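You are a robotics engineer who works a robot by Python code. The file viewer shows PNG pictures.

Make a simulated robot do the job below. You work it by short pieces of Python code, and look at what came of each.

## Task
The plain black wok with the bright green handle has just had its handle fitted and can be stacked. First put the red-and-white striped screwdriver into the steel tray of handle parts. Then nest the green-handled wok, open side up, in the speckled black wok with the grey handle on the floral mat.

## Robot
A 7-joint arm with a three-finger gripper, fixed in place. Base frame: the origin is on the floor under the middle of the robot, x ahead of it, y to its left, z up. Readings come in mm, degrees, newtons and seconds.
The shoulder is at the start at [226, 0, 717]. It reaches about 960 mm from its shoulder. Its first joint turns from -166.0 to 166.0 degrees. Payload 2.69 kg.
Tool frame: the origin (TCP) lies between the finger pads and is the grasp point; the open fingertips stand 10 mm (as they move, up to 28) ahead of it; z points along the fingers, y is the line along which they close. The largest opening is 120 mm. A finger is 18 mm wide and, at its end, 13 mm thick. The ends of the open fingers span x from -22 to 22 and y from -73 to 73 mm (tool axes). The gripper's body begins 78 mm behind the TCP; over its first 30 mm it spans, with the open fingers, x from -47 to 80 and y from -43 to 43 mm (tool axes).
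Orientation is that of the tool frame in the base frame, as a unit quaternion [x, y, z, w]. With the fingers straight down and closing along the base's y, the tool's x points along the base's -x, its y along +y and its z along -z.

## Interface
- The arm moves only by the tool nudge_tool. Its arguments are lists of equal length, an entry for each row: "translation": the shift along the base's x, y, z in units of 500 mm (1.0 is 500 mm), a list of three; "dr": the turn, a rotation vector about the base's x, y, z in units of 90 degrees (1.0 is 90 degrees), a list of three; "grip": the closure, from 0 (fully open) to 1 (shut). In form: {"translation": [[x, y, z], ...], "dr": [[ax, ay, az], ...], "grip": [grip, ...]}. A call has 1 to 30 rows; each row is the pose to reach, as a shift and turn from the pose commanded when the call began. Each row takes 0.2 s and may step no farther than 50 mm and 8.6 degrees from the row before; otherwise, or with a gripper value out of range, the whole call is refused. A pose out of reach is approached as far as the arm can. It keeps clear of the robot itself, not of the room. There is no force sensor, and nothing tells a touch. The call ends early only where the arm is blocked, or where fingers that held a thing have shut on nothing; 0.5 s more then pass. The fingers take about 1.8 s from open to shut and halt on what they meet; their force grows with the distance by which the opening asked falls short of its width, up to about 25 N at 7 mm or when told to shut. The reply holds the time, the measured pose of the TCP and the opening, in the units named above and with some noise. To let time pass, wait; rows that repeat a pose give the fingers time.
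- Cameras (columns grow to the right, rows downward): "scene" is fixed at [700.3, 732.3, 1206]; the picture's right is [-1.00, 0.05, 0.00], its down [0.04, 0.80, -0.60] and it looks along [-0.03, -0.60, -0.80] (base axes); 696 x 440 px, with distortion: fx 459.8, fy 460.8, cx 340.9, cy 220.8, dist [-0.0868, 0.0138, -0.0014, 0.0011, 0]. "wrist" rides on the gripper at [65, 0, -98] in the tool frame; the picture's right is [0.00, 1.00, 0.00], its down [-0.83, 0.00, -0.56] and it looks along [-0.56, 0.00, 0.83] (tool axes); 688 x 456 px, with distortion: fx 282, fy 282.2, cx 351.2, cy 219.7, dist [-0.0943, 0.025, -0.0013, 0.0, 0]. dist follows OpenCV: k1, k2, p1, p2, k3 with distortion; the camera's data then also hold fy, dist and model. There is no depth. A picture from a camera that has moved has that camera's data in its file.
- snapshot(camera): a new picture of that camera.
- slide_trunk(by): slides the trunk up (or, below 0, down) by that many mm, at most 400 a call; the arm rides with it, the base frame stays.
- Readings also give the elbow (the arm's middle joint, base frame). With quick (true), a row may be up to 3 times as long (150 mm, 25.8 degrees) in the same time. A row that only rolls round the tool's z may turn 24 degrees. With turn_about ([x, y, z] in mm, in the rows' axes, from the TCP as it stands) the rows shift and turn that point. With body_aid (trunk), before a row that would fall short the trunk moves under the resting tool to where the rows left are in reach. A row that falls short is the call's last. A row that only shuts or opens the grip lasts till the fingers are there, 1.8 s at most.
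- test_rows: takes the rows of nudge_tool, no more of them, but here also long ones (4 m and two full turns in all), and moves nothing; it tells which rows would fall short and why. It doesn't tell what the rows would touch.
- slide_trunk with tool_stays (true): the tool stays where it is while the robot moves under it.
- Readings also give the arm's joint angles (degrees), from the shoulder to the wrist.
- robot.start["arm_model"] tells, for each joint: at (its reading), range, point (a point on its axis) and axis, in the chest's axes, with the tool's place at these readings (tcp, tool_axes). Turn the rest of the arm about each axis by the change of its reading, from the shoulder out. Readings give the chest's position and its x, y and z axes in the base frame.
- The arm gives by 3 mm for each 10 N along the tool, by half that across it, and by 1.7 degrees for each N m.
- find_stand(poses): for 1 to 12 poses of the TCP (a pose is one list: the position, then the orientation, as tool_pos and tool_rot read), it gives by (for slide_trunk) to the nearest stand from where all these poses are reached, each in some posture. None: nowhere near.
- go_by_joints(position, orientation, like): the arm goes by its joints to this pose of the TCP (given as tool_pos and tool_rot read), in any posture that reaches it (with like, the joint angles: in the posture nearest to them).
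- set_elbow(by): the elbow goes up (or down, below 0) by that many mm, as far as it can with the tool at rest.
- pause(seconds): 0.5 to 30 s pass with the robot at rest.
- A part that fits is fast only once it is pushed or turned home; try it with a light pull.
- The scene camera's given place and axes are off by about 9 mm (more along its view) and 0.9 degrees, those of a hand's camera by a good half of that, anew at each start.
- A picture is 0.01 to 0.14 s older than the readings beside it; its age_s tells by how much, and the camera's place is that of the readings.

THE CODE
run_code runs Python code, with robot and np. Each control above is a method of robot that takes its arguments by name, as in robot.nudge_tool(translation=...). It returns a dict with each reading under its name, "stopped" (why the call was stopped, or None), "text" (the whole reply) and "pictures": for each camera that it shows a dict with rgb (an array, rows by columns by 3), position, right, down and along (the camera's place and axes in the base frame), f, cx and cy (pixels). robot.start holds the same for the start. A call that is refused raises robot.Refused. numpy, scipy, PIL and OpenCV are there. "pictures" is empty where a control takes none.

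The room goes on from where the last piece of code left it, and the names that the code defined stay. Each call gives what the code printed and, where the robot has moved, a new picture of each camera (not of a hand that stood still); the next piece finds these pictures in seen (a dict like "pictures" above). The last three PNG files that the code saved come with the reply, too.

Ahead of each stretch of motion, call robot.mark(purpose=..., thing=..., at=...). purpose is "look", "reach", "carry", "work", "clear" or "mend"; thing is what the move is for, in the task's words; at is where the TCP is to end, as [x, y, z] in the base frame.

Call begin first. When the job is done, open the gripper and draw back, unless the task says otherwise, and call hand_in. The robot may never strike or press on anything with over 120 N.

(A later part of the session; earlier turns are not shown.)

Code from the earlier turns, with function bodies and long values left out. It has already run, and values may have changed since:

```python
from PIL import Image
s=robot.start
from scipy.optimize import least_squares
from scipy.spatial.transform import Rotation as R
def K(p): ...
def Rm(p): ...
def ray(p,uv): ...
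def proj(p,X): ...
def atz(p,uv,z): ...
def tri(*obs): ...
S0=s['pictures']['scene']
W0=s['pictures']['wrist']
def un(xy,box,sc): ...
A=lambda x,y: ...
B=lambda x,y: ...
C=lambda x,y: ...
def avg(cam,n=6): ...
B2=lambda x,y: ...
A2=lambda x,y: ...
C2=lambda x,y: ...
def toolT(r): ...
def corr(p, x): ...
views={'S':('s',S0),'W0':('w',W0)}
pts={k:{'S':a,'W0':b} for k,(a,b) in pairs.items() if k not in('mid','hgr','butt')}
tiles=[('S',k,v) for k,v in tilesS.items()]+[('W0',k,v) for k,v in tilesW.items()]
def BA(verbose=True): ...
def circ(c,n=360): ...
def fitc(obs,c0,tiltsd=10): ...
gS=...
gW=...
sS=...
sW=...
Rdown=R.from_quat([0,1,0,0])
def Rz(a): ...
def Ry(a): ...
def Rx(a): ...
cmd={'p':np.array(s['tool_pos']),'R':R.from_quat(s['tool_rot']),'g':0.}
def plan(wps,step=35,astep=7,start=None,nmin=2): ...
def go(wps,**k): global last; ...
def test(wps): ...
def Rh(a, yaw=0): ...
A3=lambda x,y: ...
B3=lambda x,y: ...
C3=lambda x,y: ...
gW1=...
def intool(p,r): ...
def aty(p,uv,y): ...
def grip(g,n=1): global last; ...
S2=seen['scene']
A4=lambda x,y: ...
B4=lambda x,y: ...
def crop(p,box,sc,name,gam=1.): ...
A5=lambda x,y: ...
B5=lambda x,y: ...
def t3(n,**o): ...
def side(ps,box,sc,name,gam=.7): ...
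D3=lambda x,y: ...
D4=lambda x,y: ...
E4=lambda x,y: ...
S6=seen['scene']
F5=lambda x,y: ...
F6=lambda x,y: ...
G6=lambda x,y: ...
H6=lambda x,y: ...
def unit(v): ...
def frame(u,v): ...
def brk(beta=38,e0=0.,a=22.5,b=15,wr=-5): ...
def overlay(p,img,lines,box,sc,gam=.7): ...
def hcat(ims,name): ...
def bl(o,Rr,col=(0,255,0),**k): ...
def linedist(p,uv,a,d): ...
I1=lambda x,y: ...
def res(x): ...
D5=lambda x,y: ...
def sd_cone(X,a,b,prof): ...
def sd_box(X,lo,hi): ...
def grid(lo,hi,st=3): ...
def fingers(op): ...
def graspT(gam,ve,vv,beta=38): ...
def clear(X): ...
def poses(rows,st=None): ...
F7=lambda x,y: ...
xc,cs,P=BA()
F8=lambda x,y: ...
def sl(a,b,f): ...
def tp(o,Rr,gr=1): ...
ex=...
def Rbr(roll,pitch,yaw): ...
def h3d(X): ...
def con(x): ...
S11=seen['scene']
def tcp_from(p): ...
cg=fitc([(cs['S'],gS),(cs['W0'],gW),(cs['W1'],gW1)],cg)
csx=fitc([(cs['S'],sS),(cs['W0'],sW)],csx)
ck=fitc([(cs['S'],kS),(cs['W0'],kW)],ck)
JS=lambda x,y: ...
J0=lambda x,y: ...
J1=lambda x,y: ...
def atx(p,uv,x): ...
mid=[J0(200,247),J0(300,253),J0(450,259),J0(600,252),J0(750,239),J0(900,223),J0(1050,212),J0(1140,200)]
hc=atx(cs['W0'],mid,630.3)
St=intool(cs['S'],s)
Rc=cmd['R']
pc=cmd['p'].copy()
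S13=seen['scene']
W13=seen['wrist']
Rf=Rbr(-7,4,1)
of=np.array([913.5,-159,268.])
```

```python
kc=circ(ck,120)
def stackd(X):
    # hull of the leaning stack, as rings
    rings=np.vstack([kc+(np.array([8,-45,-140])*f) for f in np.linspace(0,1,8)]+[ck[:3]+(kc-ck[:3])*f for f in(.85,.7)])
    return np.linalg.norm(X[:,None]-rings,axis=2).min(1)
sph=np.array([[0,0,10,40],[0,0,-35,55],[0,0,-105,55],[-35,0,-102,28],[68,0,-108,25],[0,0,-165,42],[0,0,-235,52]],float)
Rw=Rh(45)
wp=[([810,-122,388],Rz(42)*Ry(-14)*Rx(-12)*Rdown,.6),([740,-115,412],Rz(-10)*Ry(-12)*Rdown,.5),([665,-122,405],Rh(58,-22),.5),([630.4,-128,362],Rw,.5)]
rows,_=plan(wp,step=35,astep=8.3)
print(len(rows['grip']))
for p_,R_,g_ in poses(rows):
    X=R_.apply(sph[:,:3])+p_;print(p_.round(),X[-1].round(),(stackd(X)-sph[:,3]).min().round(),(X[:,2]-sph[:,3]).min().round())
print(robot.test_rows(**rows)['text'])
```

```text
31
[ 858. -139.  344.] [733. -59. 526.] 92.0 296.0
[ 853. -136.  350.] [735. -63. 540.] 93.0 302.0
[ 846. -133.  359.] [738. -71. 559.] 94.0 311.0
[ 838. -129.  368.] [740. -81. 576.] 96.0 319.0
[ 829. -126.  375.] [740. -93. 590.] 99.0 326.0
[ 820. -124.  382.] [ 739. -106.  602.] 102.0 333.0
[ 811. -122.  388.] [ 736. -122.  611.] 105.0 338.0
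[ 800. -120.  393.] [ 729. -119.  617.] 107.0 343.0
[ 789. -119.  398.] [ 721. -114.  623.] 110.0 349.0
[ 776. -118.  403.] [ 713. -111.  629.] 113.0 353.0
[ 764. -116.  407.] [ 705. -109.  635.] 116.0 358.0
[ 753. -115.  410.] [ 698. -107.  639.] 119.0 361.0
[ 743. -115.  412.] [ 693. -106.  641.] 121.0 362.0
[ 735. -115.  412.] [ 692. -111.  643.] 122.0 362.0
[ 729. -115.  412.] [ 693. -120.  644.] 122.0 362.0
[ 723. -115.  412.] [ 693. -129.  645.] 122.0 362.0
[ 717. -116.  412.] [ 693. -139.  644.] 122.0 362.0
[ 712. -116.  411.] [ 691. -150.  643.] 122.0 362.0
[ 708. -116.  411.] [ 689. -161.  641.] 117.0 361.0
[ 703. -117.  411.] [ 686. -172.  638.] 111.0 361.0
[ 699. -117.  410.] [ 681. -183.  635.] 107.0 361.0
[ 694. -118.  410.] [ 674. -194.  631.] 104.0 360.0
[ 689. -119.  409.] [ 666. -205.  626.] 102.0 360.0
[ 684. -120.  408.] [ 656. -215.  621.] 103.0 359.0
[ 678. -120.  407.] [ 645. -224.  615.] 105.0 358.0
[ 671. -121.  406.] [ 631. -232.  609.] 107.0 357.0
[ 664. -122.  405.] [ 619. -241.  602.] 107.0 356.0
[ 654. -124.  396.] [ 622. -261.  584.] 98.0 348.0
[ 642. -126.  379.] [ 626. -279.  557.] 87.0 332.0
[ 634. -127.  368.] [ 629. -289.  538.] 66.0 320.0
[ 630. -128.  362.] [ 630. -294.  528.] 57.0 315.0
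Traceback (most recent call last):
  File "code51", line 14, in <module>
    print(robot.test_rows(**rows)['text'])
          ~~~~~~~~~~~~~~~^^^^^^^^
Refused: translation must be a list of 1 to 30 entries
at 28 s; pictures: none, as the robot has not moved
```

```python
Rmid=Rz(-10)*Ry(-14)*Rx(8)*Rdown
wp=[([810,-122,388],sl(cmd['R'],Rmid,.45),.6),([740,-115,408],Rmid,.5),([665,-122,400],sl(Rmid,Rw,.65),.5),([630.4,-128,362],Rw,.5)]
rows,_=plan(wp,step=35,astep=8.4)
print(len(rows['grip']))
print([ (stackd(R_.apply(sph[:,:3])+p_)-sph[:,3]).min().round() for p_,R_,g_ in poses(rows)])
print([ (R_.apply(sph[-1,:3])+p_).round().tolist() for p_,R_,g_ in poses(rows)])
print(robot.test_rows(**rows)['text'])
```

```text
25
[np.float64(94.0), np.float64(98.0), np.float64(106.0), np.float64(113.0), np.float64(113.0), np.float64(114.0), np.float64(114.0), np.float64(114.0), np.float64(115.0), np.float64(115.0), np.float64(116.0), np.float64(118.0), np.float64(118.0), np.float64(119.0), np.float64(119.0), np.float64(115.0), np.float64(107.0), np.float64(100.0), np.float64(94.0), np.float64(90.0), np.float64(88.0), np.float64(87.0), np.float64(73.0), np.float64(61.0), np.float64(57.0)]
[[732.0, -56.0, 525.0], [732.0, -55.0, 538.0], [733.0, -54.0, 556.0], [733.0, -56.0, 573.0], [732.0, -60.0, 588.0], [729.0, -66.0, 600.0], [726.0, -74.0, 609.0], [721.0, -84.0, 618.0], [714.0, -94.0, 625.0], [706.0, -105.0, 630.0], [697.0, -117.0, 633.0], [686.0, -130.0, 634.0], [680.0, -141.0, 635.0], [683.0, -151.0, 636.0], [685.0, -163.0, 635.0], [685.0, -176.0, 633.0], [684.0, -190.0, 628.0], [682.0, -206.0, 622.0], [678.0, -221.0, 614.0], [672.0, -237.0, 605.0], [664.0, -252.0, 592.0], [655.0, -267.0, 573.0], [643.0, -281.0, 551.0], [635.0, -290.0, 536.0], [630.0, -294.0, 528.0]]
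every row is in reach
at 28 s; pictures: scene, wrist
```

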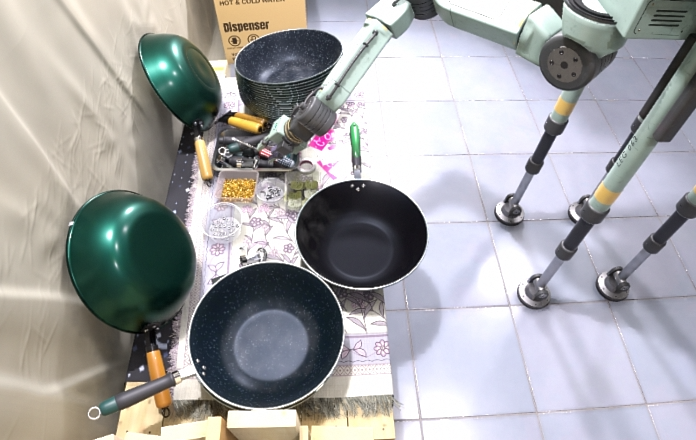

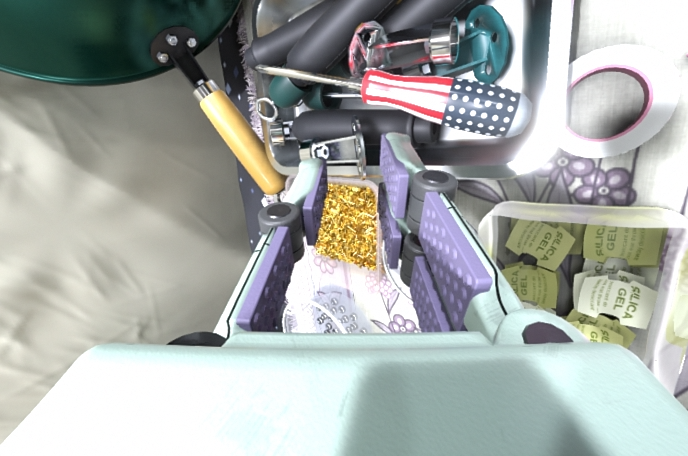

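```python
robot.mark(purpose='reach',thing='green-handled wok',at=[630,-108,314])
r16=go(wp,step=35,astep=8.4)
```

```text
25 rows; None 
clock: 33.5
tool_pos: [628.4, -128.1, 361.6]
tool_rot: [0.653, 0.654, 0.271, -0.271]
opening: 60.7
joint angles: [88.4, 66.5, -97.2, 96.4, 110.8, -79.7, 94.6]
elbow: [268.9, -328.0, 567.6]
joints allow a turn about the tool's z of: [110.0, -270.0]
trunk travel left (down, up): [-294.0, 319.0]
chest position: [127.0, -0.5, 716.2]
chest axes: [[1.0, 0.0, 0.0001], [0.0, 1.0, 0.0], [-0.0001, 0.0, 1.0]]
at 34 s; pictures: scene, wrist
```

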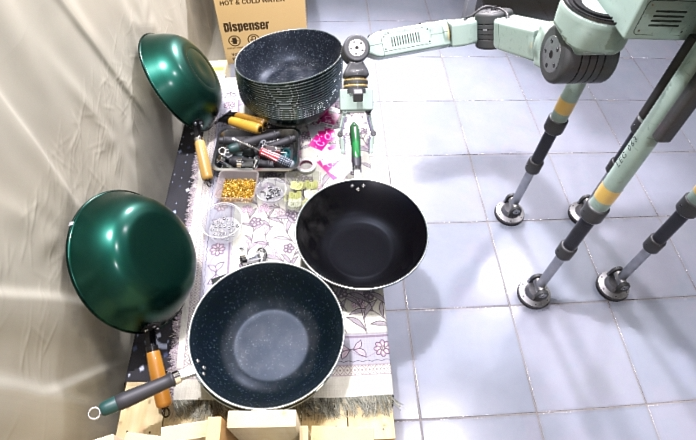

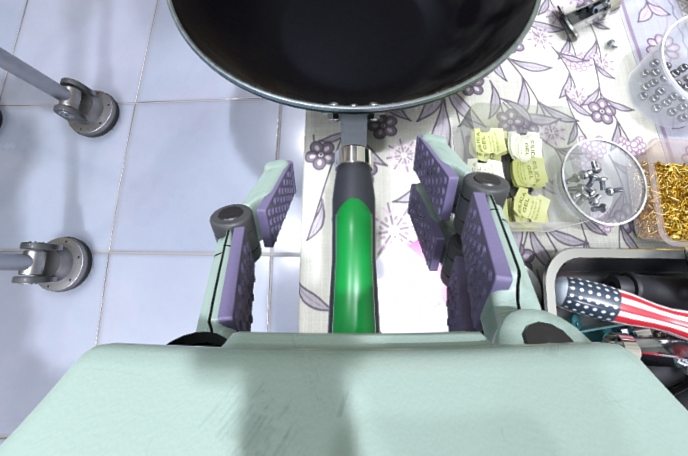

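```python
S14=seen['scene'];W14=seen['wrist'];cs['W14']=corr(W14,xc[6:12])
crop(W14,(300,85,410,340),5,'a.png',.8);crop(S14,(320,25,400,200),7,'b.png',1.1)
Image.fromarray(overlay(cs['W14'],W14['rgb'],[(circ(cg),(255,0,0)),(hc,(255,255,0))],(100,0,600,340),2,1)).save('c.png')
```

```text
at 34 s; pictures: a.png, b.png, c.png
```

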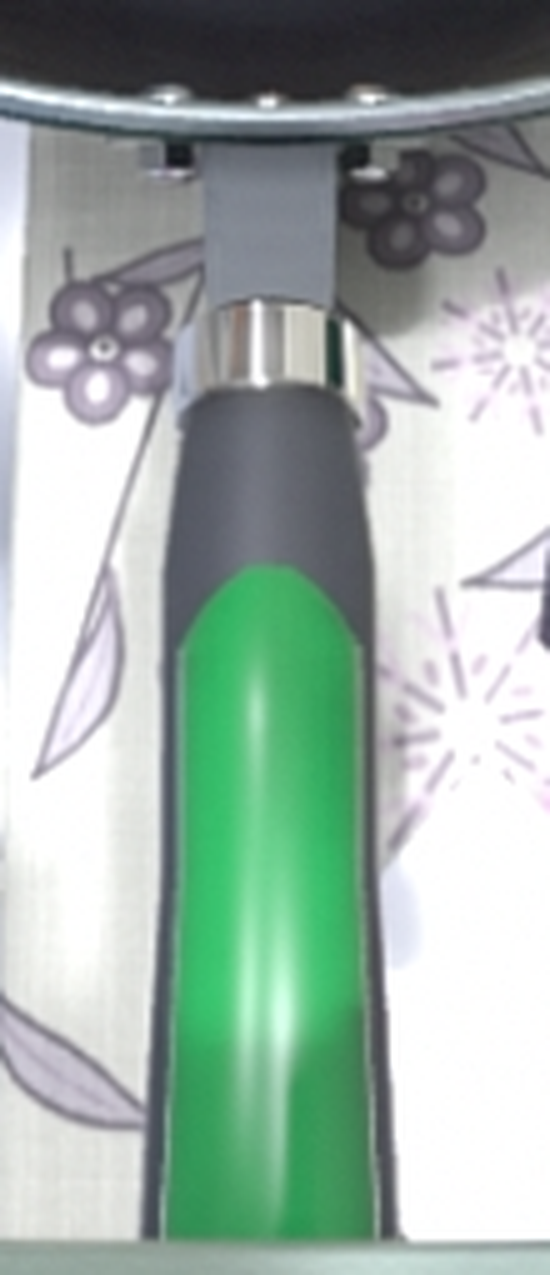

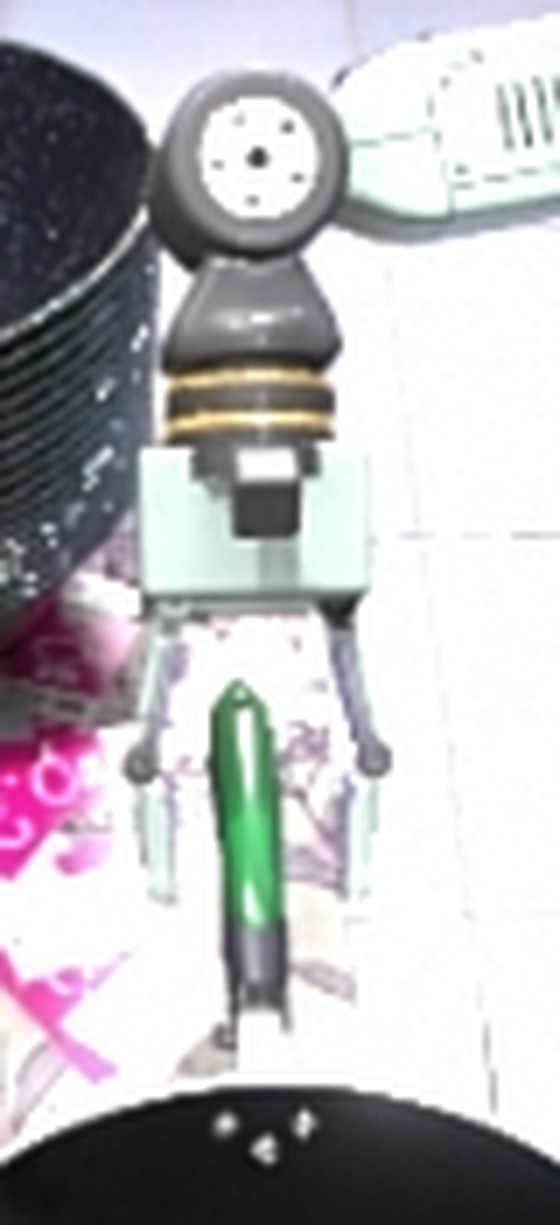

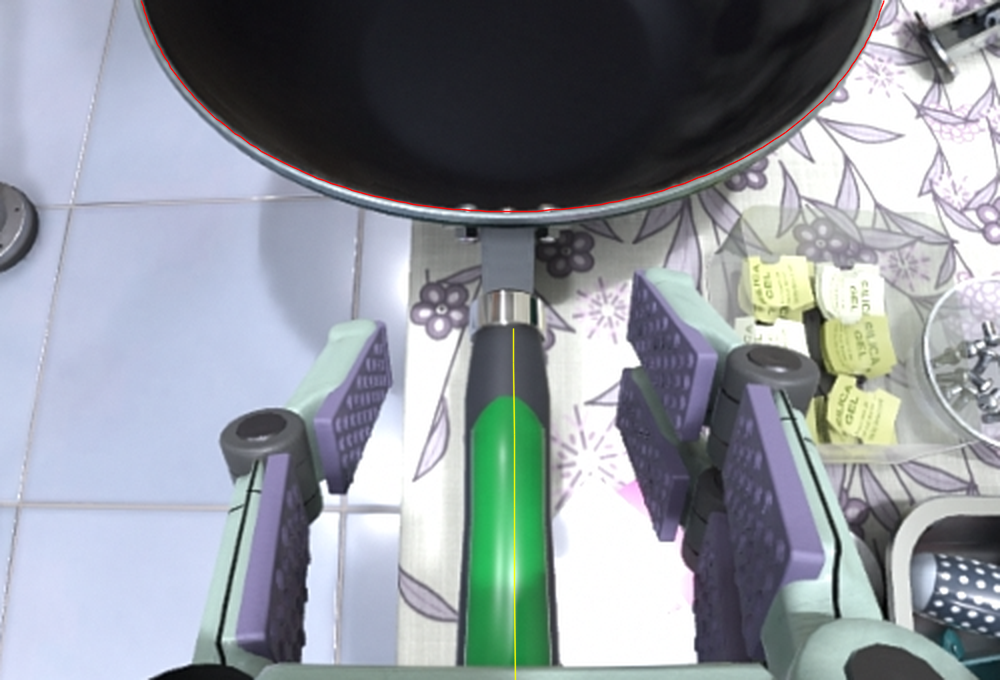

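```python
K14=lambda x,y:un((x,y),(300,85),5)
views['W14']=('w',W14)
pts['gs']=dict(S=JS(228,597),W0=J0(915,262),W1=J1(12,485),W14=K14(270,566))
pts['cr']=dict(S=JS(237,698),W0=J0(1050,228),W1=J1(455,460),W14=K14(272,389))
pts['fl3']={'W0':C(357,323),'W1':B3(282,99),'W14':K14(104,349)}
pts['hole']=dict(S=JS(200,146),W0=J0(203,286))
tiles+=[('W14',(0,0),(279.5,99.5)),('W14',(1,0),(135,102.5)),('W14',(0,-1),(271,254)),('W14',(1,-1),(109,251.5))]
xc2,cs2,P=BA()
c14=cs2['W14']
for (l,r_,y,z) in [(175,367,400,309),(166,372,570,314),(162,378,650,316),(160,382,850,319),(143,398,1200,324)]:
    print(atz(c14,[K14(l,y),K14(r_,y)],z).round(1).tolist())
print(atx(cs2['W0'],mid,P['gs'][0]).round(1))
print(tcp_from(W14)[0])
```

```text
[ -1.44   0.7   -6.45  -0.98  -0.45  -0.89  -0.33   5.67  -3.63  -0.17  -0.23   0.16 490.47 179.52   0.02 301.62] 
 [1.79 1.75 1.57 0.08 0.08 0.07 0.44 0.33 0.79 0.05 0.04 0.05 0.62 0.63 0.07 0.43] 138.8412807826466
tip [733.  122.3 235.3] [1.2 0.7 1.6]
ferrule [647.  106.5 239.8] [0.8 0.5 1.5]
riv1 [646.  -36.7 298.3] [1.3 1.5 2. ]
riv2 [616.5 -37.1 297.4] [1.2 1.8 2.5]
riv3 [631.3 -32.5 288.7] [1.3 1.6 2.3]
hend [ 630.4 -250.1  323.2] [1.3 3.8 3.1]
sriv1 [976.7 423.1 312.9] [1.6 1.  2. ]
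sriv2 [963.9 434.7 305.5] [1.5 1.  2. ]
sriv3 [962.1 449.1 312.2] [1.5 1.  1.9]
flower [594.7 371.1 220.3] [0.6 0.8 1. ]
fl2 [995.2  99.2 220.6] [2.  1.8 2.8]
ring [1010.1 -204.9  268.6] [1.7 0.6 1.6]
h1 [ 803.9 -268.3  253.1] [0.5 0.6 1. ]
h2 [ 849.8 -274.1  264.5] [0.6 0.7 1. ]
tape [ 770.4 -175.9  233.8] [0.5 0.5 1. ]
cup [980.5  38.9 262.3] [1.  1.  1.2]
wa [ 903.5 -182.9  268.2] [2.  0.4 2.4]
wb [ 916.4 -173.6  274.9] [2.  0.4 2. ]
nut [ 933.2 -200.   259.6] [2.5 0.6 2.5]
pb [ 922.7 -165.1  284.6] [4.6 0.5 3.8]
ferr2 [ 900.6 -201.6  269.3] [1.4 0.5 1.8]
triv [ 823.  -216.6  241.8] [1.  0.9 3.6]
gs [ 631.8 -112.1  323.6] [0.7 0.5 0.8]
cr [629.7 -88.9 319.6] [0.4 0.4 0.8]
fl3 [598.5 -75.8 301.8] [0.5 0.5 0.8]
hole [ 631.5 -226.6  331.9] [1.3 3.5 3. ]
res ('riv3', 'W0') [-1.9  0.8]
res ('cup', 'W3') [2.2 1.9]
res ('cup', 'W6') [-2.5 -1.1]
res ('gs', 'W0') [-2.1 -0.4]
res ('gs', 'W1') [-0.1 -4.2]
res ('gs', 'W14') [ 8.4 -1. ]
res ('fl3', 'W0') [4.2 5.4]
res ('fl3', 'W14') [-24.4   0.9]
res ('known', 'S') [-2.  -0.4]
res ('known', 'W0') [-2.3  1.3]
res ('known', 'W0') [-2.   1.5]
res ('known', 'W0') [-2.2  2.1]
res ('tile', 'W0', 0, 1) [-0.4 -2.1]
res ('tile', 'W14', 0, 0) [ 2.6 -2.7]
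res ('tile', 'W14', 1, -1) [0.7 2. ]
[[617.1, -86.0, 309.0], [642.1, -86.0, 309.0]]
[[616.6, -110.2, 314.0], [641.9, -110.2, 314.0]]
[[616.4, -120.7, 316.0], [642.3, -120.7, 316.0]]
[[616.7, -144.8, 319.0], [642.1, -144.8, 319.0]]
[[615.6, -182.7, 324.0], [642.9, -182.7, 324.0]]
[[ 631.8 -241.   318.3]
 [ 631.8 -221.4  320.4]
 [ 631.8 -192.9  322.6]
 [ 631.8 -168.4  320.4]
 [ 631.8 -145.3  316.2]
 [ 631.8 -122.7  311.1]
 [ 631.8  -98.5  307.6]
 [ 631.8  -85.3  303.7]]
[ 627.14241101 -127.57904107  363.51805806]
at 34 s; pictures: none, as the robot has not moved
```

```python
pts.pop('fl3');pts['gs'].pop('W1');pts['cr'].pop('W1');pts.pop('cup')
xc2,cs2,P=BA(False);print({k:P[k].round(1) for k in['gs','cr','hole','hend','riv1','riv2','flower']})
c14=cs2['W14']
for (l,r_,y,z) in [(175,367,400,309),(166,372,570,314),(162,378,650,316),(160,382,850,319),(143,398,1200,324)]:
    print(atz(c14,[K14(l,y),K14(r_,y)],z).round(1).tolist())
hx=P['gs'][0]
print(atx(cs2['W0'],mid,hx).round(1));print(atx(cs2['W1'],[J1(50,372),J1(250,385),J1(520,390),J1(700,390)],hx).round(1))
gW14=[un(q,(100,0),2) for q in [(141,5),(175,80),(250,152),(360,199),(507,217),(650,201),(760,155),(840,85),(879,10)]]
cg=fitc([(cs2['S'],gS),(cs2['W0'],gW),(cs2['W1'],gW1),(c14,gW14)],cg)
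csx=fitc([(cs2['S'],sS),(cs2['W0'],sW)],csx)
for a in (44,45,46,48):
    pw=np.array([hx,-108,314]);print(a,(Rh(a).apply([[-44,0,-85],[-47,0,-85],[-47,0,-78],[-25,0,-78]])+pw).round(1).tolist(),(stackd(Rh(a).apply(sph[:,:3])+pw)-sph[:,3]).min())
```

```text
[ -1.35   0.57  -6.92  -0.99  -0.44  -0.87  -0.29   6.    -3.78  -0.09  -0.24   0.17 490.06 179.72   0.01 301.68] 
 [1.81 1.77 1.65 0.08 0.08 0.07 0.45 0.39 0.81 0.06 0.05 0.05 0.6  0.67 0.08 0.44] 57.77495431279234
res ('riv3', 'W0') [-1.8  1.2]
res ('gs', 'W0') [-1.4 -3. ]
res ('known', 'S') [-2.2 -0.5]
res ('known', 'W0') [-2.4  1.2]
res ('known', 'W0') [-1.9  1.3]
res ('known', 'W0') [-2.2  2. ]
res ('tile', 'W14', 0, 0) [ 2.3 -2.3]
res ('tile', 'W14', 1, -1) [0.4 2.1]
{'gs': array([ 629.6, -112. ,  321.9]), 'cr': array([629.6, -88.9, 319.1]), 'hole': array([ 631.1, -226.8,  331.8]), 'hend': array([ 630. , -250.3,  323.1]), 'riv1': array([645.6, -36.4, 298.8]), 'riv2': array([616.2, -36.8, 298. ]), 'flower': array([594.5, 371.2, 220.3])}
[[617.1, -86.0, 309.0], [642.1, -86.1, 309.0]]
[[616.6, -110.3, 314.0], [641.9, -110.3, 314.0]]
[[616.4, -120.8, 316.0], [642.3, -120.8, 316.0]]
[[616.7, -144.9, 319.0], [642.1, -144.9, 319.0]]
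[[615.6, -182.8, 324.0], [642.9, -182.9, 324.0]]
[[ 629.6 -236.9  321.4]
 [ 629.6 -217.4  323.5]
 [ 629.6 -189.1  325.7]
 [ 629.6 -164.7  323.5]
 [ 629.6 -141.8  319.4]
 [ 629.6 -119.4  314.2]
 [ 629.6  -95.4  310.8]
 [ 629.6  -82.3  306.9]]
[[ 629.6 -116.5  316.3]
 [ 629.6 -106.4  314.6]
 [ 629.6  -92.9  310.9]
 [ 629.6  -83.6  307.9]]
[630.4 111.1 310.9 158.5  -0.5  -0.6] rms 0.81
[839.7 364.7 326.8 158.4  -0.2   0.3] rms 0.89
44 [[629.6, -199.7, 341.4], [629.6, -201.8, 339.2], [629.6, -196.8, 334.4], [629.6, -181.5, 350.2]] 40.42653648576494
45 [[629.6, -199.2, 343.0], [629.6, -201.3, 340.9], [629.6, -196.4, 335.9], [629.6, -180.8, 351.5]] 42.984232867636436
46 [[629.6, -198.7, 344.6], [629.6, -200.9, 342.5], [629.6, -196.0, 337.5], [629.6, -180.2, 352.7]] 45.662860488345416
48 [[629.6, -197.6, 347.7], [629.6, -199.8, 345.7], [629.6, -195.1, 340.5], [629.6, -178.8, 355.2]] 51.341782577308024
at 34 s; pictures: none, as the robot has not moved
```

```python
Rw=Rh(44);pw=np.array([629.8,-107,313.])
robot.mark(purpose='reach',thing='green-handled wok',at=pw.round().tolist())
r17=go([(pw,Rw,.58)],step=18)
r18=grip(1.)
```

```text
5 rows; None 
clock: 35.0
tool_pos: [628.6, -105.1, 313.6]
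tool_rot: [0.651, 0.651, 0.275, -0.276]
opening: 50.6
joint angles: [87.4, 62.4, -101.1, 93.8, 107.7, -76.4, 92.1]
elbow: [275.1, -313.3, 543.7]
joints allow a turn about the tool's z of: [110.0, -260.0]
trunk travel left (down, up): [-294.0, 319.0]
chest position: [125.4, -0.2, 716.2]
chest axes: [[1.0, 0.0, -0.0001], [0.0, 1.0, 0.0], [0.0001, 0.0, 1.0]]
None clock: 35.9
tool_pos: [628.8, -105.3, 313.6]
tool_rot: [0.652, 0.65, 0.276, -0.275]
opening: 24.9
joint angles: [87.4, 62.4, -101.1, 93.9, 107.7, -76.3, 92.1]
elbow: [275.1, -313.3, 543.7]
joints allow a turn about the tool's z of: [110.0, -260.0]
trunk travel left (down, up): [-294.0, 319.0]
chest position: [125.4, -0.2, 716.2]
chest axes: [[1.0, 0.0, 0.0], [0.0, 1.0, 0.0], [0.0, 0.0, 1.0]]
at 36 s; pictures: scene, wrist
```

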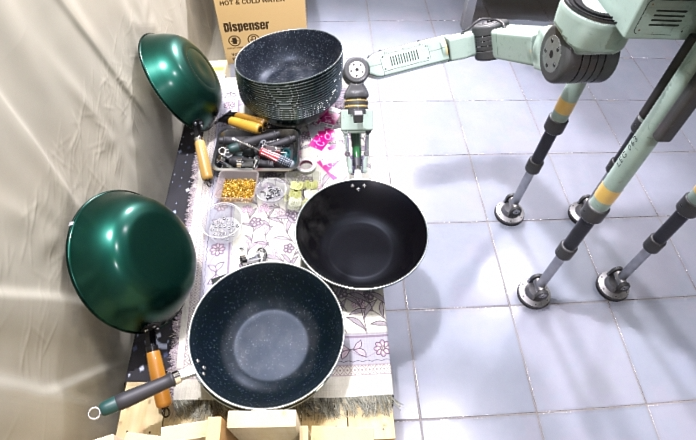

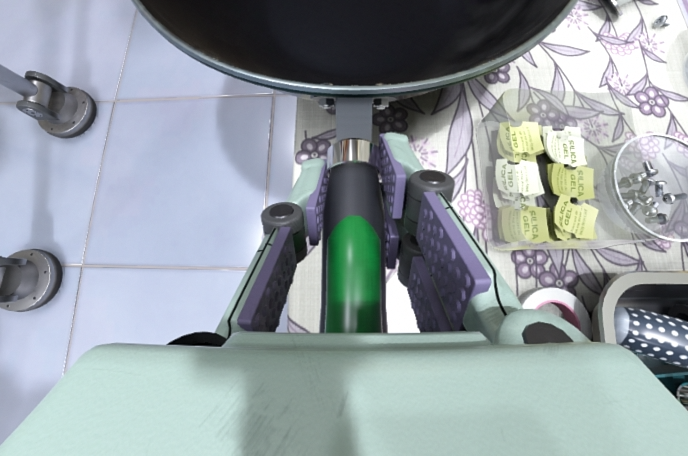

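```python
S15=seen['scene'];W15=seen['wrist']
robot.mark(purpose='carry',thing='green-handled wok',at=[840,147,345])
r19=go([(pw+[0,0,55],Rh(40),1)],step=16)
```

```text
6 rows; None 
clock: 38.1
tool_pos: [629.4, -106.5, 367.2]
tool_rot: [0.643, 0.644, 0.292, -0.293]
opening: 24.7
joint angles: [88.3, 64.2, -96.6, 97.1, 112.1, -80.0, 95.0]
elbow: [269.7, -319.0, 555.2]
joints allow a turn about the tool's z of: [110.0, -270.0]
trunk travel left (down, up): [-294.0, 319.0]
chest position: [125.6, -0.2, 716.2]
chest axes: [[1.0, 0.0, -0.0005], [0.0, 1.0, -0.0001], [0.0005, 0.0001, 1.0]]
at 38 s; pictures: scene, wrist
```

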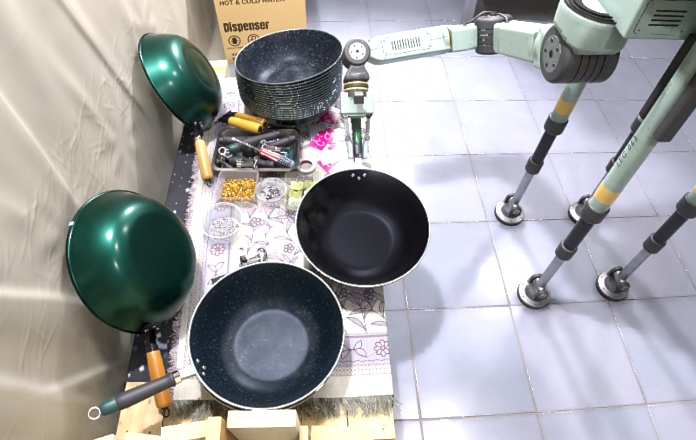

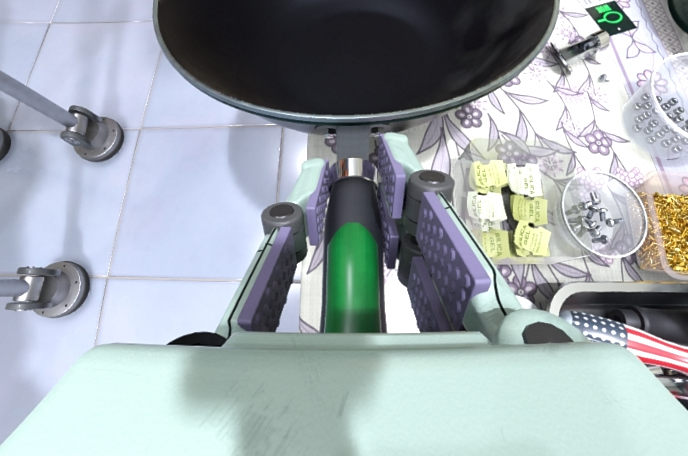

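```python
S16=seen['scene'];W16=seen['wrist']
side([S15,S16],(280,110,440,300),5,'a.png',.8);side([W15,W16],(290,70,420,340),5,'b.png',.7);crop(W16,(120,0,600,160),3,'c.png',.7)
```

```text
at 38 s; pictures: a.png, b.png, c.png
```

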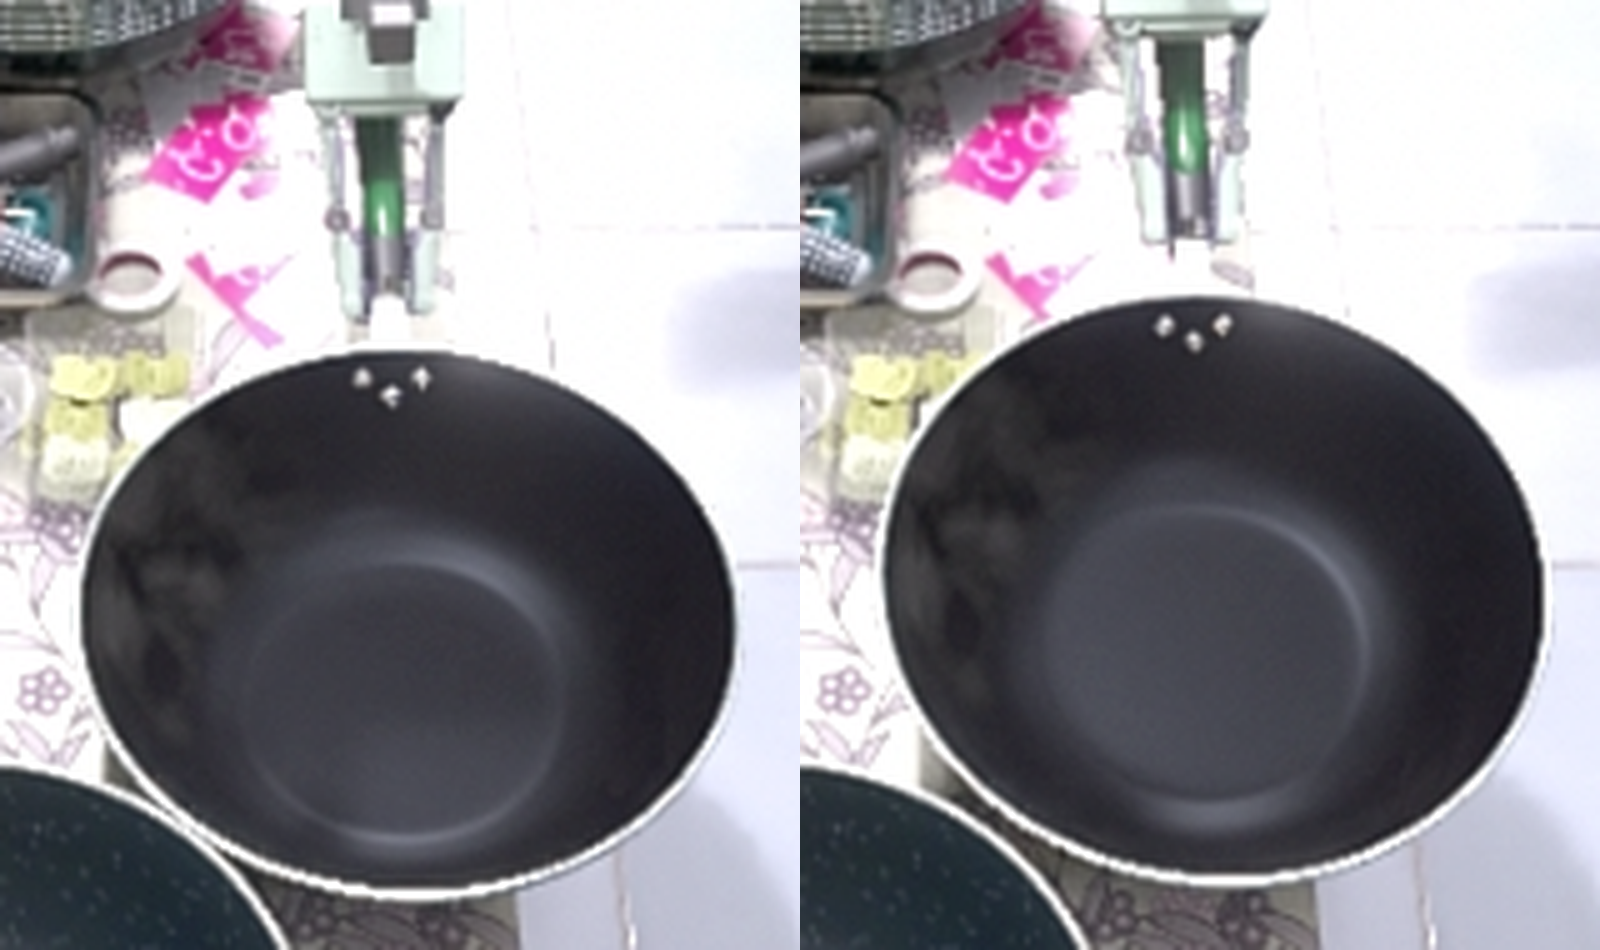

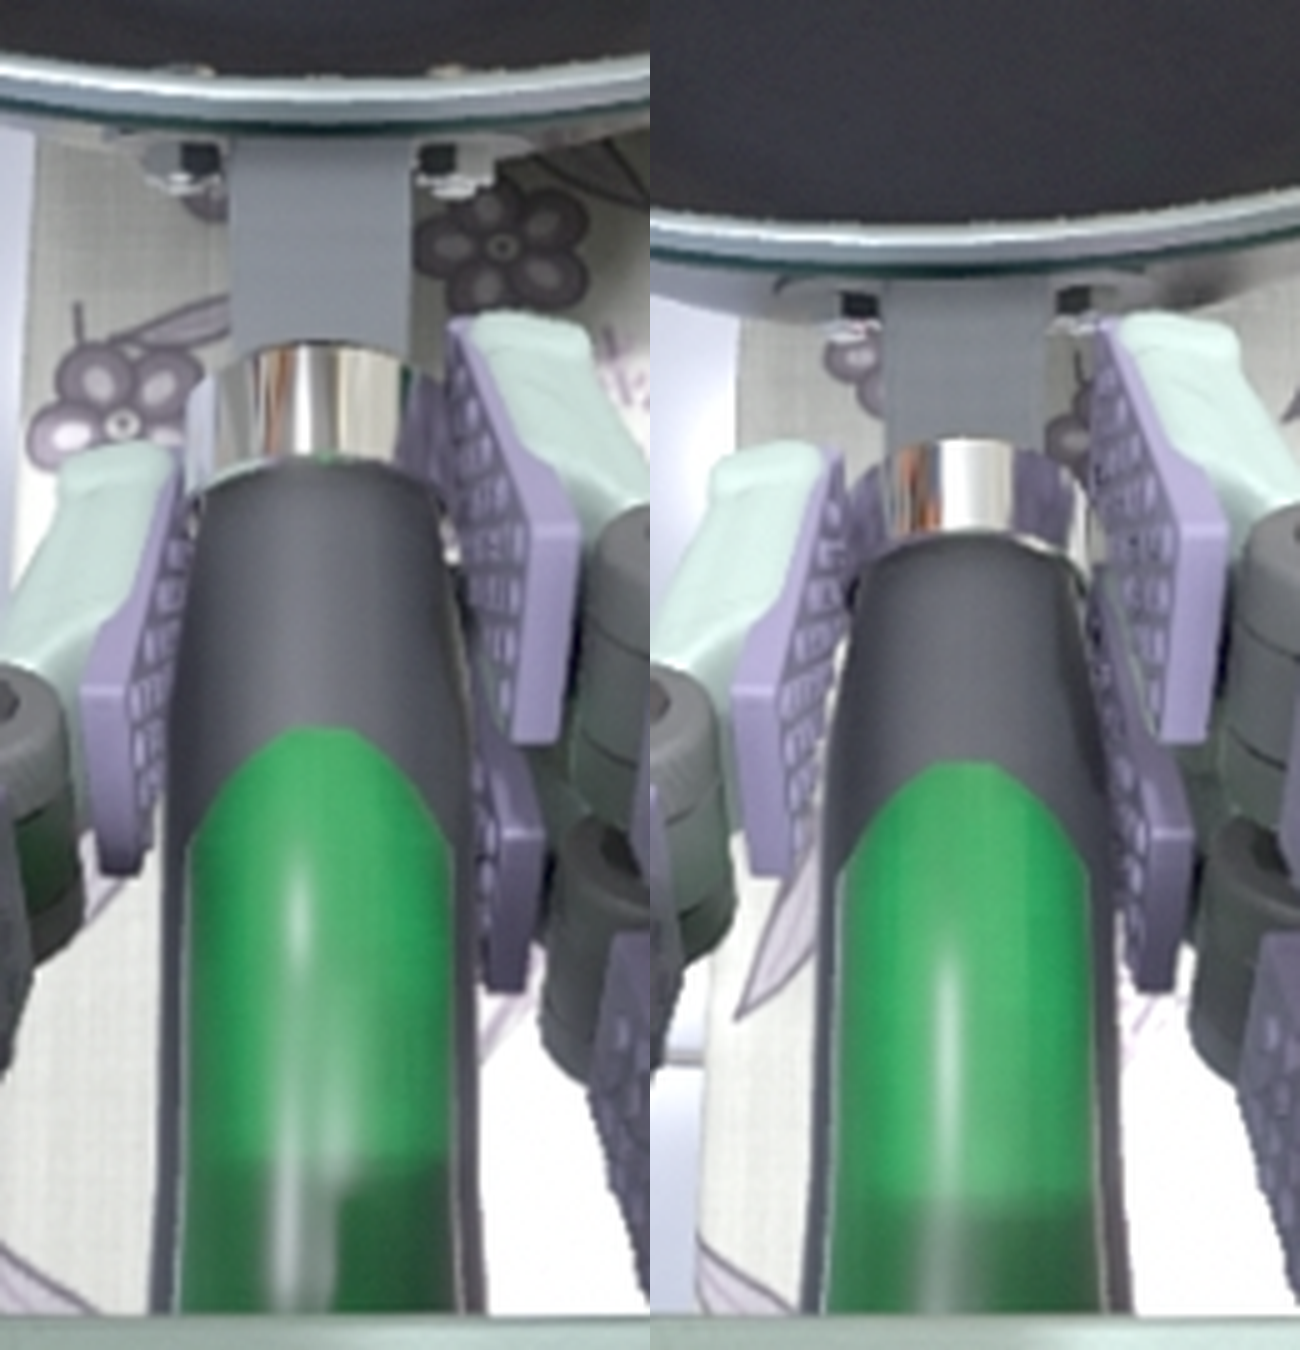

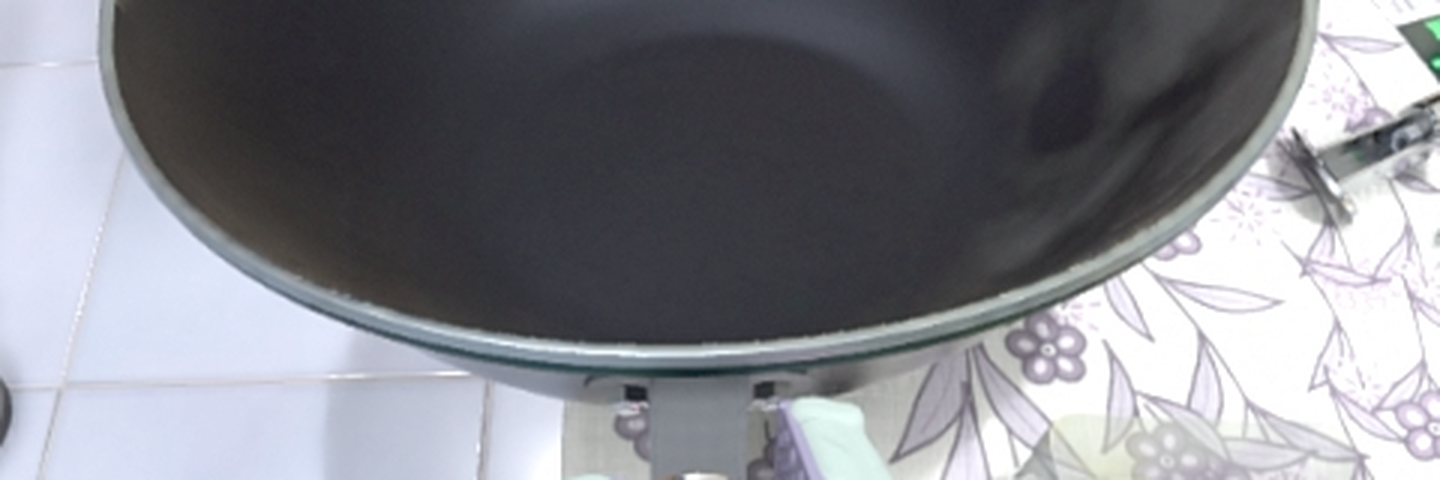

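```python
from scipy.ndimage import map_coordinates, gaussian_filter
def cam(p): return corr(p,xc2[:6] if p['f']>400 else xc2[6:12])
def edges(p,c,rng=7,thr=45):
    g_=p['rgb'].astype(float).mean(2);u=proj(p,circ(c,120));out=[];H,Wd=g_.shape
    front=((circ(c,120)-p['position'])@p['along'])/np.linalg.norm(circ(c,120)-p['position'],axis=1)>.55
    ui=proj(p,circ(np.r_[c[:3],c[3]-5,c[4:]],120))
    for i in range(120):
        if not front[i]: continue
        t=unit(u[(i+1)%120]-u[i-1]);n=np.array([t[1],-t[0]]);n*=np.sign(n@(u[i]-ui[i]))
        ss=np.arange(-rng,rng+.01,.25);q=u[i]+np.outer(ss,n)
        if q.min()<1 or q[:,0].max()>Wd-2 or q[:,1].max()>H-2: continue
        v=map_coordinates(g_,[q[:,1],q[:,0]],order=1)
        if v[0]>55: continue
        k=np.argmax(v>v[0]+thr)
        if k==0: continue
        out.append(q[k])
    return out
def fitrim(ps,c0,rad=None,verbose=True):
    c=np.array(c0,float)
    for rng in (12,6,4):
        obs=[(p,np.array(edges(p,c,rng))) for p in ps];obs=[o for o in obs if len(o[1])]
        def res(c):
            r=[];n=R.from_rotvec(np.radians([c[4],c[5],0])).apply([0,0,1])
            for p,uv in obs:
                d=ray(p,uv);t=((c[:3]-p['position'])@n)/(d@n);X=p['position']+d*t[:,None]
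                r.append((np.linalg.norm(X-c[:3],axis=1)-c[3])/np.maximum(t/p['f'],1.))
            return np.r_[np.concatenate(r),0 if rad is None else (c[3]-rad)*20]
        o=least_squares(res,c,loss='soft_l1',f_scale=.7);c=o.x
    if verbose: print(c.round(1),[len(o_[1]) for o_ in obs],np.median(abs(o.fun)).round(2))
    return c
c15=fitrim([cam(S15),cam(W15)],cg);RIN=c15[3]
L16=lambda x,y:un((x-800,y),(280,110),5);M16=lambda x,y:un((x,y),(120,0),3)
c16=fitc([(cam(S16),[L16(*q) for q in[(1195,295),(883,570),(1545,600),(1220,880),(1000,350),(1440,810),(1000,805)]]),(cam(W16),[M16(*q) for q in[(108,30),(200,230),(450,325),(700,352),(1000,305),(1230,180),(1308,20)]])],cg+[0,0,25,0,-6,0])
c16=fitrim([cam(S16),cam(W16)],c16,RIN)
def wokintool(c,r):
    t,Rt=toolT(r);n=Rt.inv().apply(R.from_rotvec(np.radians([c[4],c[5],0])).apply([0,0,1]))
    z=Rt.apply([0,0,1])
    print('ctr in tool',Rt.inv().apply(c[:3]-t).round(1),'level at a=',np.degrees(np.arctan2(-n[2],n[0])).round(1),'roll',np.degrees(np.arcsin(n[1])).round(1),'a now',np.degrees(-np.arcsin(z[2])).round(1))
wokintool(c15,r18);wokintool(c16,r19)
```

```text
[630.5 110.9 309.9 155.5   0.3   0.1] [111, 35] 0.22
[627.  105.4 328.6 157.3  -8.3  -1.7] rms 0.7
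[626.7 107.4 331.6 155.5  -6.2  -2.2] [112, 49] 0.28
ctr in tool [147.9   1.  157.8] level at a= 44.4 roll 0.1 a now 44.1
ctr in tool [113.9  -2.3 184.6] level at a= 34.9 roll -2.2 a now 41.1
at 38 s; pictures: none, as the robot has not moved
```

```python
import time
def rimrow(p):
    g_=p['rgb'].astype(float).mean(2)[60:170,345:362].mean(1);k=np.argmax(g_>80);return 60+k-1+(80-g_[k-1])/(g_[k]-g_[k-1])
print(rimrow(W15),[rimrow(r19['pictures']['wrist'])] if 'wrist' in r19['pictures'] else None,rimrow(W16))
for i in range(2):
    time.sleep(.4);q=robot.snapshot(camera='wrist');print(rimrow(q['pictures']['wrist']),q.get('clock'))
```

```text
85.21653418124006 None 114.40372120496161
114.5541775456919 None
114.57185234014503 None
at 38 s; pictures: none, as the robot has not moved
```

```python
csp=fitrim([cam(S0),cam(W0)],csx,RIN);csp2=fitrim([cam(S16)],csp,RIN)
ct=np.array([113.9,-2.3,184.6]);Rlev=Ry(2.2)*Rh(34.9);Rcm=Ry(2.2)*Rh(33.8)
off=Rlev.apply(ct);print(off)
seat=np.r_[csp[:2],csp[2]+12]-off;print('seat tcp',seat)
hs=np.linspace(0,90,16);bowl=np.vstack([circ(np.array([0,0,h-90,86+74*np.sqrt(1-(1-h/90)**2),0,0]),90) for h in hs])
srim=circ(np.r_[csp[:3],158,0,0],240)
wp=[([632,-108,425],Rcm,1),([690,-40,468],Rcm,1),([805,102,468],Rcm,1),(seat+[-3,-4,80],Rcm,1),(seat+[0,0,45],Rcm,1)]
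rows,_=plan(wp,step=25,astep=3)
for p_,R_,g_ in poses(rows):
    Ra=Rx(-1.1)*R_;X=(Ra*Rlev.inv()).apply(bowl)+p_+Ra.apply(ct)
    print(p_.round(),X[:,2].min().round(),np.linalg.norm(X[:,None]-srim,axis=2).min().round(),(stackd(R_.apply(sph[:,:3])+p_)-sph[:,3]).min().round())
print(robot.test_rows(**rows)['text'])
```

```text
[840.  363.4 324.5 155.6  -0.9  -0.2] [111, 112] 0.23
[839.9 364.5 327.8 155.5  -0.3  -0.4] [110] 0.06
[ -2.7667446  216.56745127 -12.10554311]
seat tcp [842.76933523 146.84373153 348.59443862]
[ 630. -107.  378.] 248.0 17.0 57.0
[ 630. -108.  396.] 275.0 23.0 63.0
[ 631. -108.  419.] 313.0 37.0 70.0
[ 636. -105.  435.] 333.0 45.0 79.0
[648. -90. 450.] 348.0 43.0 92.0
[666. -69. 461.] 359.0 41.0 104.0
[684. -47. 467.] 365.0 41.0 112.0
[699. -29. 468.] 366.0 41.0 117.0
[715. -10. 468.] 366.0 41.0 123.0
[731.  10. 468.] 366.0 41.0 131.0
[747.  30. 468.] 366.0 41.0 141.0
[763.  50. 468.] 366.0 41.0 152.0
[778.  69. 468.] 366.0 41.0 165.0
[793.  88. 468.] 366.0 41.0 178.0
[807. 105. 468.] 366.0 45.0 191.0
[823. 123. 458.] 356.0 40.0 200.0
[836. 138. 439.] 337.0 35.0 204.0
[841. 145. 419.] 317.0 25.0 201.0
[843. 147. 403.] 301.0 17.0 197.0
[843. 147. 394.] 291.0 13.0 194.0
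every row is in reach
at 38 s; pictures: scene, wrist
```

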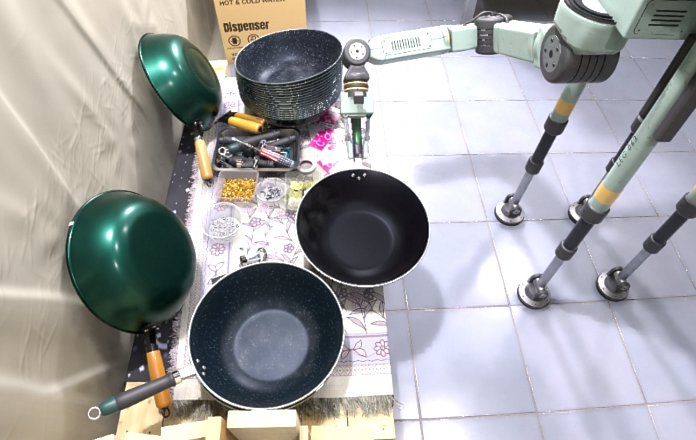

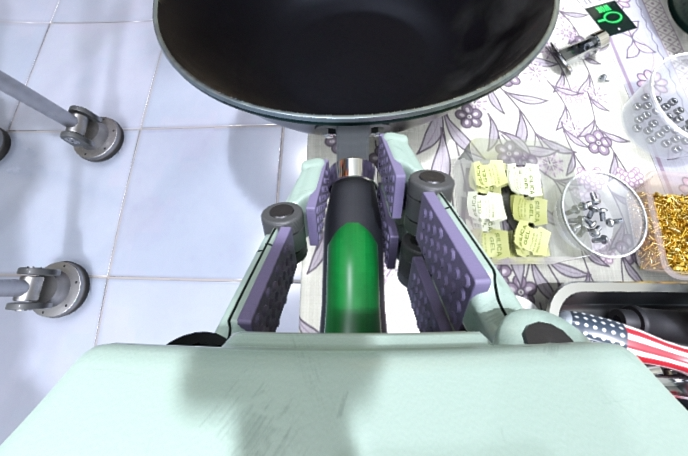

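```python
robot.mark(purpose='carry',thing='green-handled wok',at=seat.round().tolist())
r20=go([([631,-108,420],Rcm,1),([650,-87,468],Rcm,1)],step=17,astep=2)
Wq=r20['pictures'].get('wrist') or robot.snapshot(camera='wrist')['pictures']['wrist']
print('rim row',rimrow(Wq))
if abs(rimrow(Wq)-114.6)<3:
    r21=go([([805,102,470],Rcm,1),(seat+[-4,-5,92],Rcm,1),(seat+[0,0,62],Rcm,1)],step=23,astep=3)
```

```text
9 rows; None 
clock: 40.3
tool_pos: [649.4, -86.7, 467.4]
tool_rot: [0.631, 0.618, 0.32, -0.343]
opening: 24.3
joint angles: [84.1, 68.3, -88.4, 98.0, 123.5, -83.2, 102.5]
elbow: [295.8, -328.3, 584.4]
joints allow a turn about the tool's z of: [90.0, -280.0]
trunk travel left (down, up): [-294.0, 319.0]
chest position: [125.6, -0.2, 716.1]
chest axes: [[1.0, 0.0, -0.0005], [0.0, 1.0, -0.0001], [0.0005, 0.0001, 1.0]]
rim row 119.48957746478874
at 40 s; pictures: scene, wrist
```

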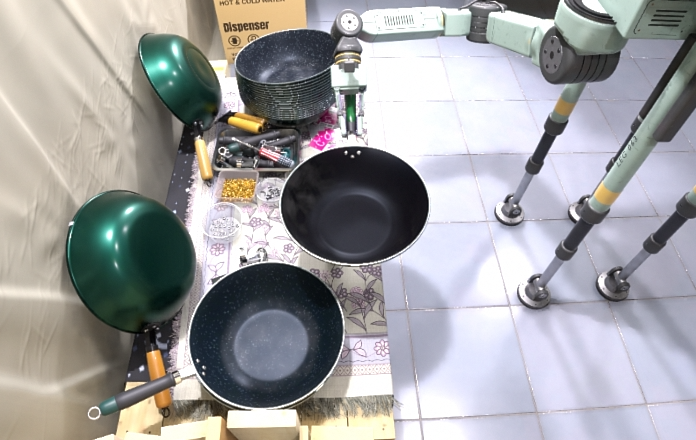

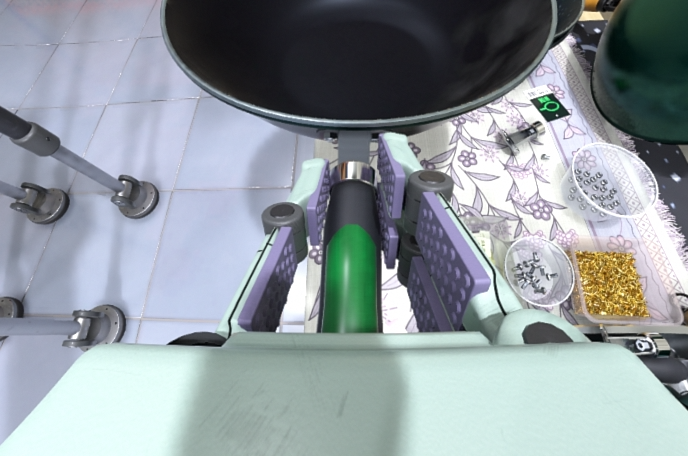

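```python
S17=seen['scene'];W17=seen['wrist'];print(rimrow(W17))
t20,R20=toolT(r20)
c17=fitrim([cam(S17),cam(W17)],np.r_[t20+R20.apply(ct)+[3,0,-6],RIN,-2,0],RIN);wokintool(c17,r20)
side([W15,W16,W17],(295,100,410,340),5,'b.png',.7);side([S16,S17],(320,50,390,170),9,'a.png',.9)
def handle_in_tool(c,r):
    t,Rt=toolT(r);Rk=R.from_rotvec(np.radians([c[4],c[5],0]))
    H=np.array([[630,-83,307.5],[630,-94,310.8],[630,-107,313.5],[630,-119,315.5],[630,-142,319.4],[630,-189,325.7],[630,-199,335.5],[630,-181,335]])-c15[:3]
    print(Rt.inv().apply(Rk.apply(H)+c[:3]-t)[:,[0,2]].round(1).tolist())
handle_in_tool(c15,r18);handle_in_tool(c16,r19);handle_in_tool(c17,r20)
```

```text
119.46029128881561
[651.9 130.4 449.9 155.5  -0.3   1.5] [113, 53] 0.25
ctr in tool [107.2   2.9 189.6] level at a= 33.8 roll -0.6 a now 34.1
[[10.4, 21.0], [5.0, 10.9], [-2.1, -0.3], [-9.1, -10.3], [-22.4, -29.4], [-50.8, -67.4], [-50.8, -81.4], [-38.6, -68.2]]
[[0.8, 27.0], [-2.8, 16.1], [-8.0, 3.9], [-13.3, -7.1], [-23.2, -28.2], [-45.0, -70.3], [-42.7, -84.1], [-32.8, -69.1]]
[[-2.7, 29.8], [-6.1, 18.8], [-11.1, 6.5], [-16.1, -4.6], [-25.6, -25.9], [-46.5, -68.4], [-44.0, -82.2], [-34.4, -67.0]]
at 40 s; pictures: b.png, a.png
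```

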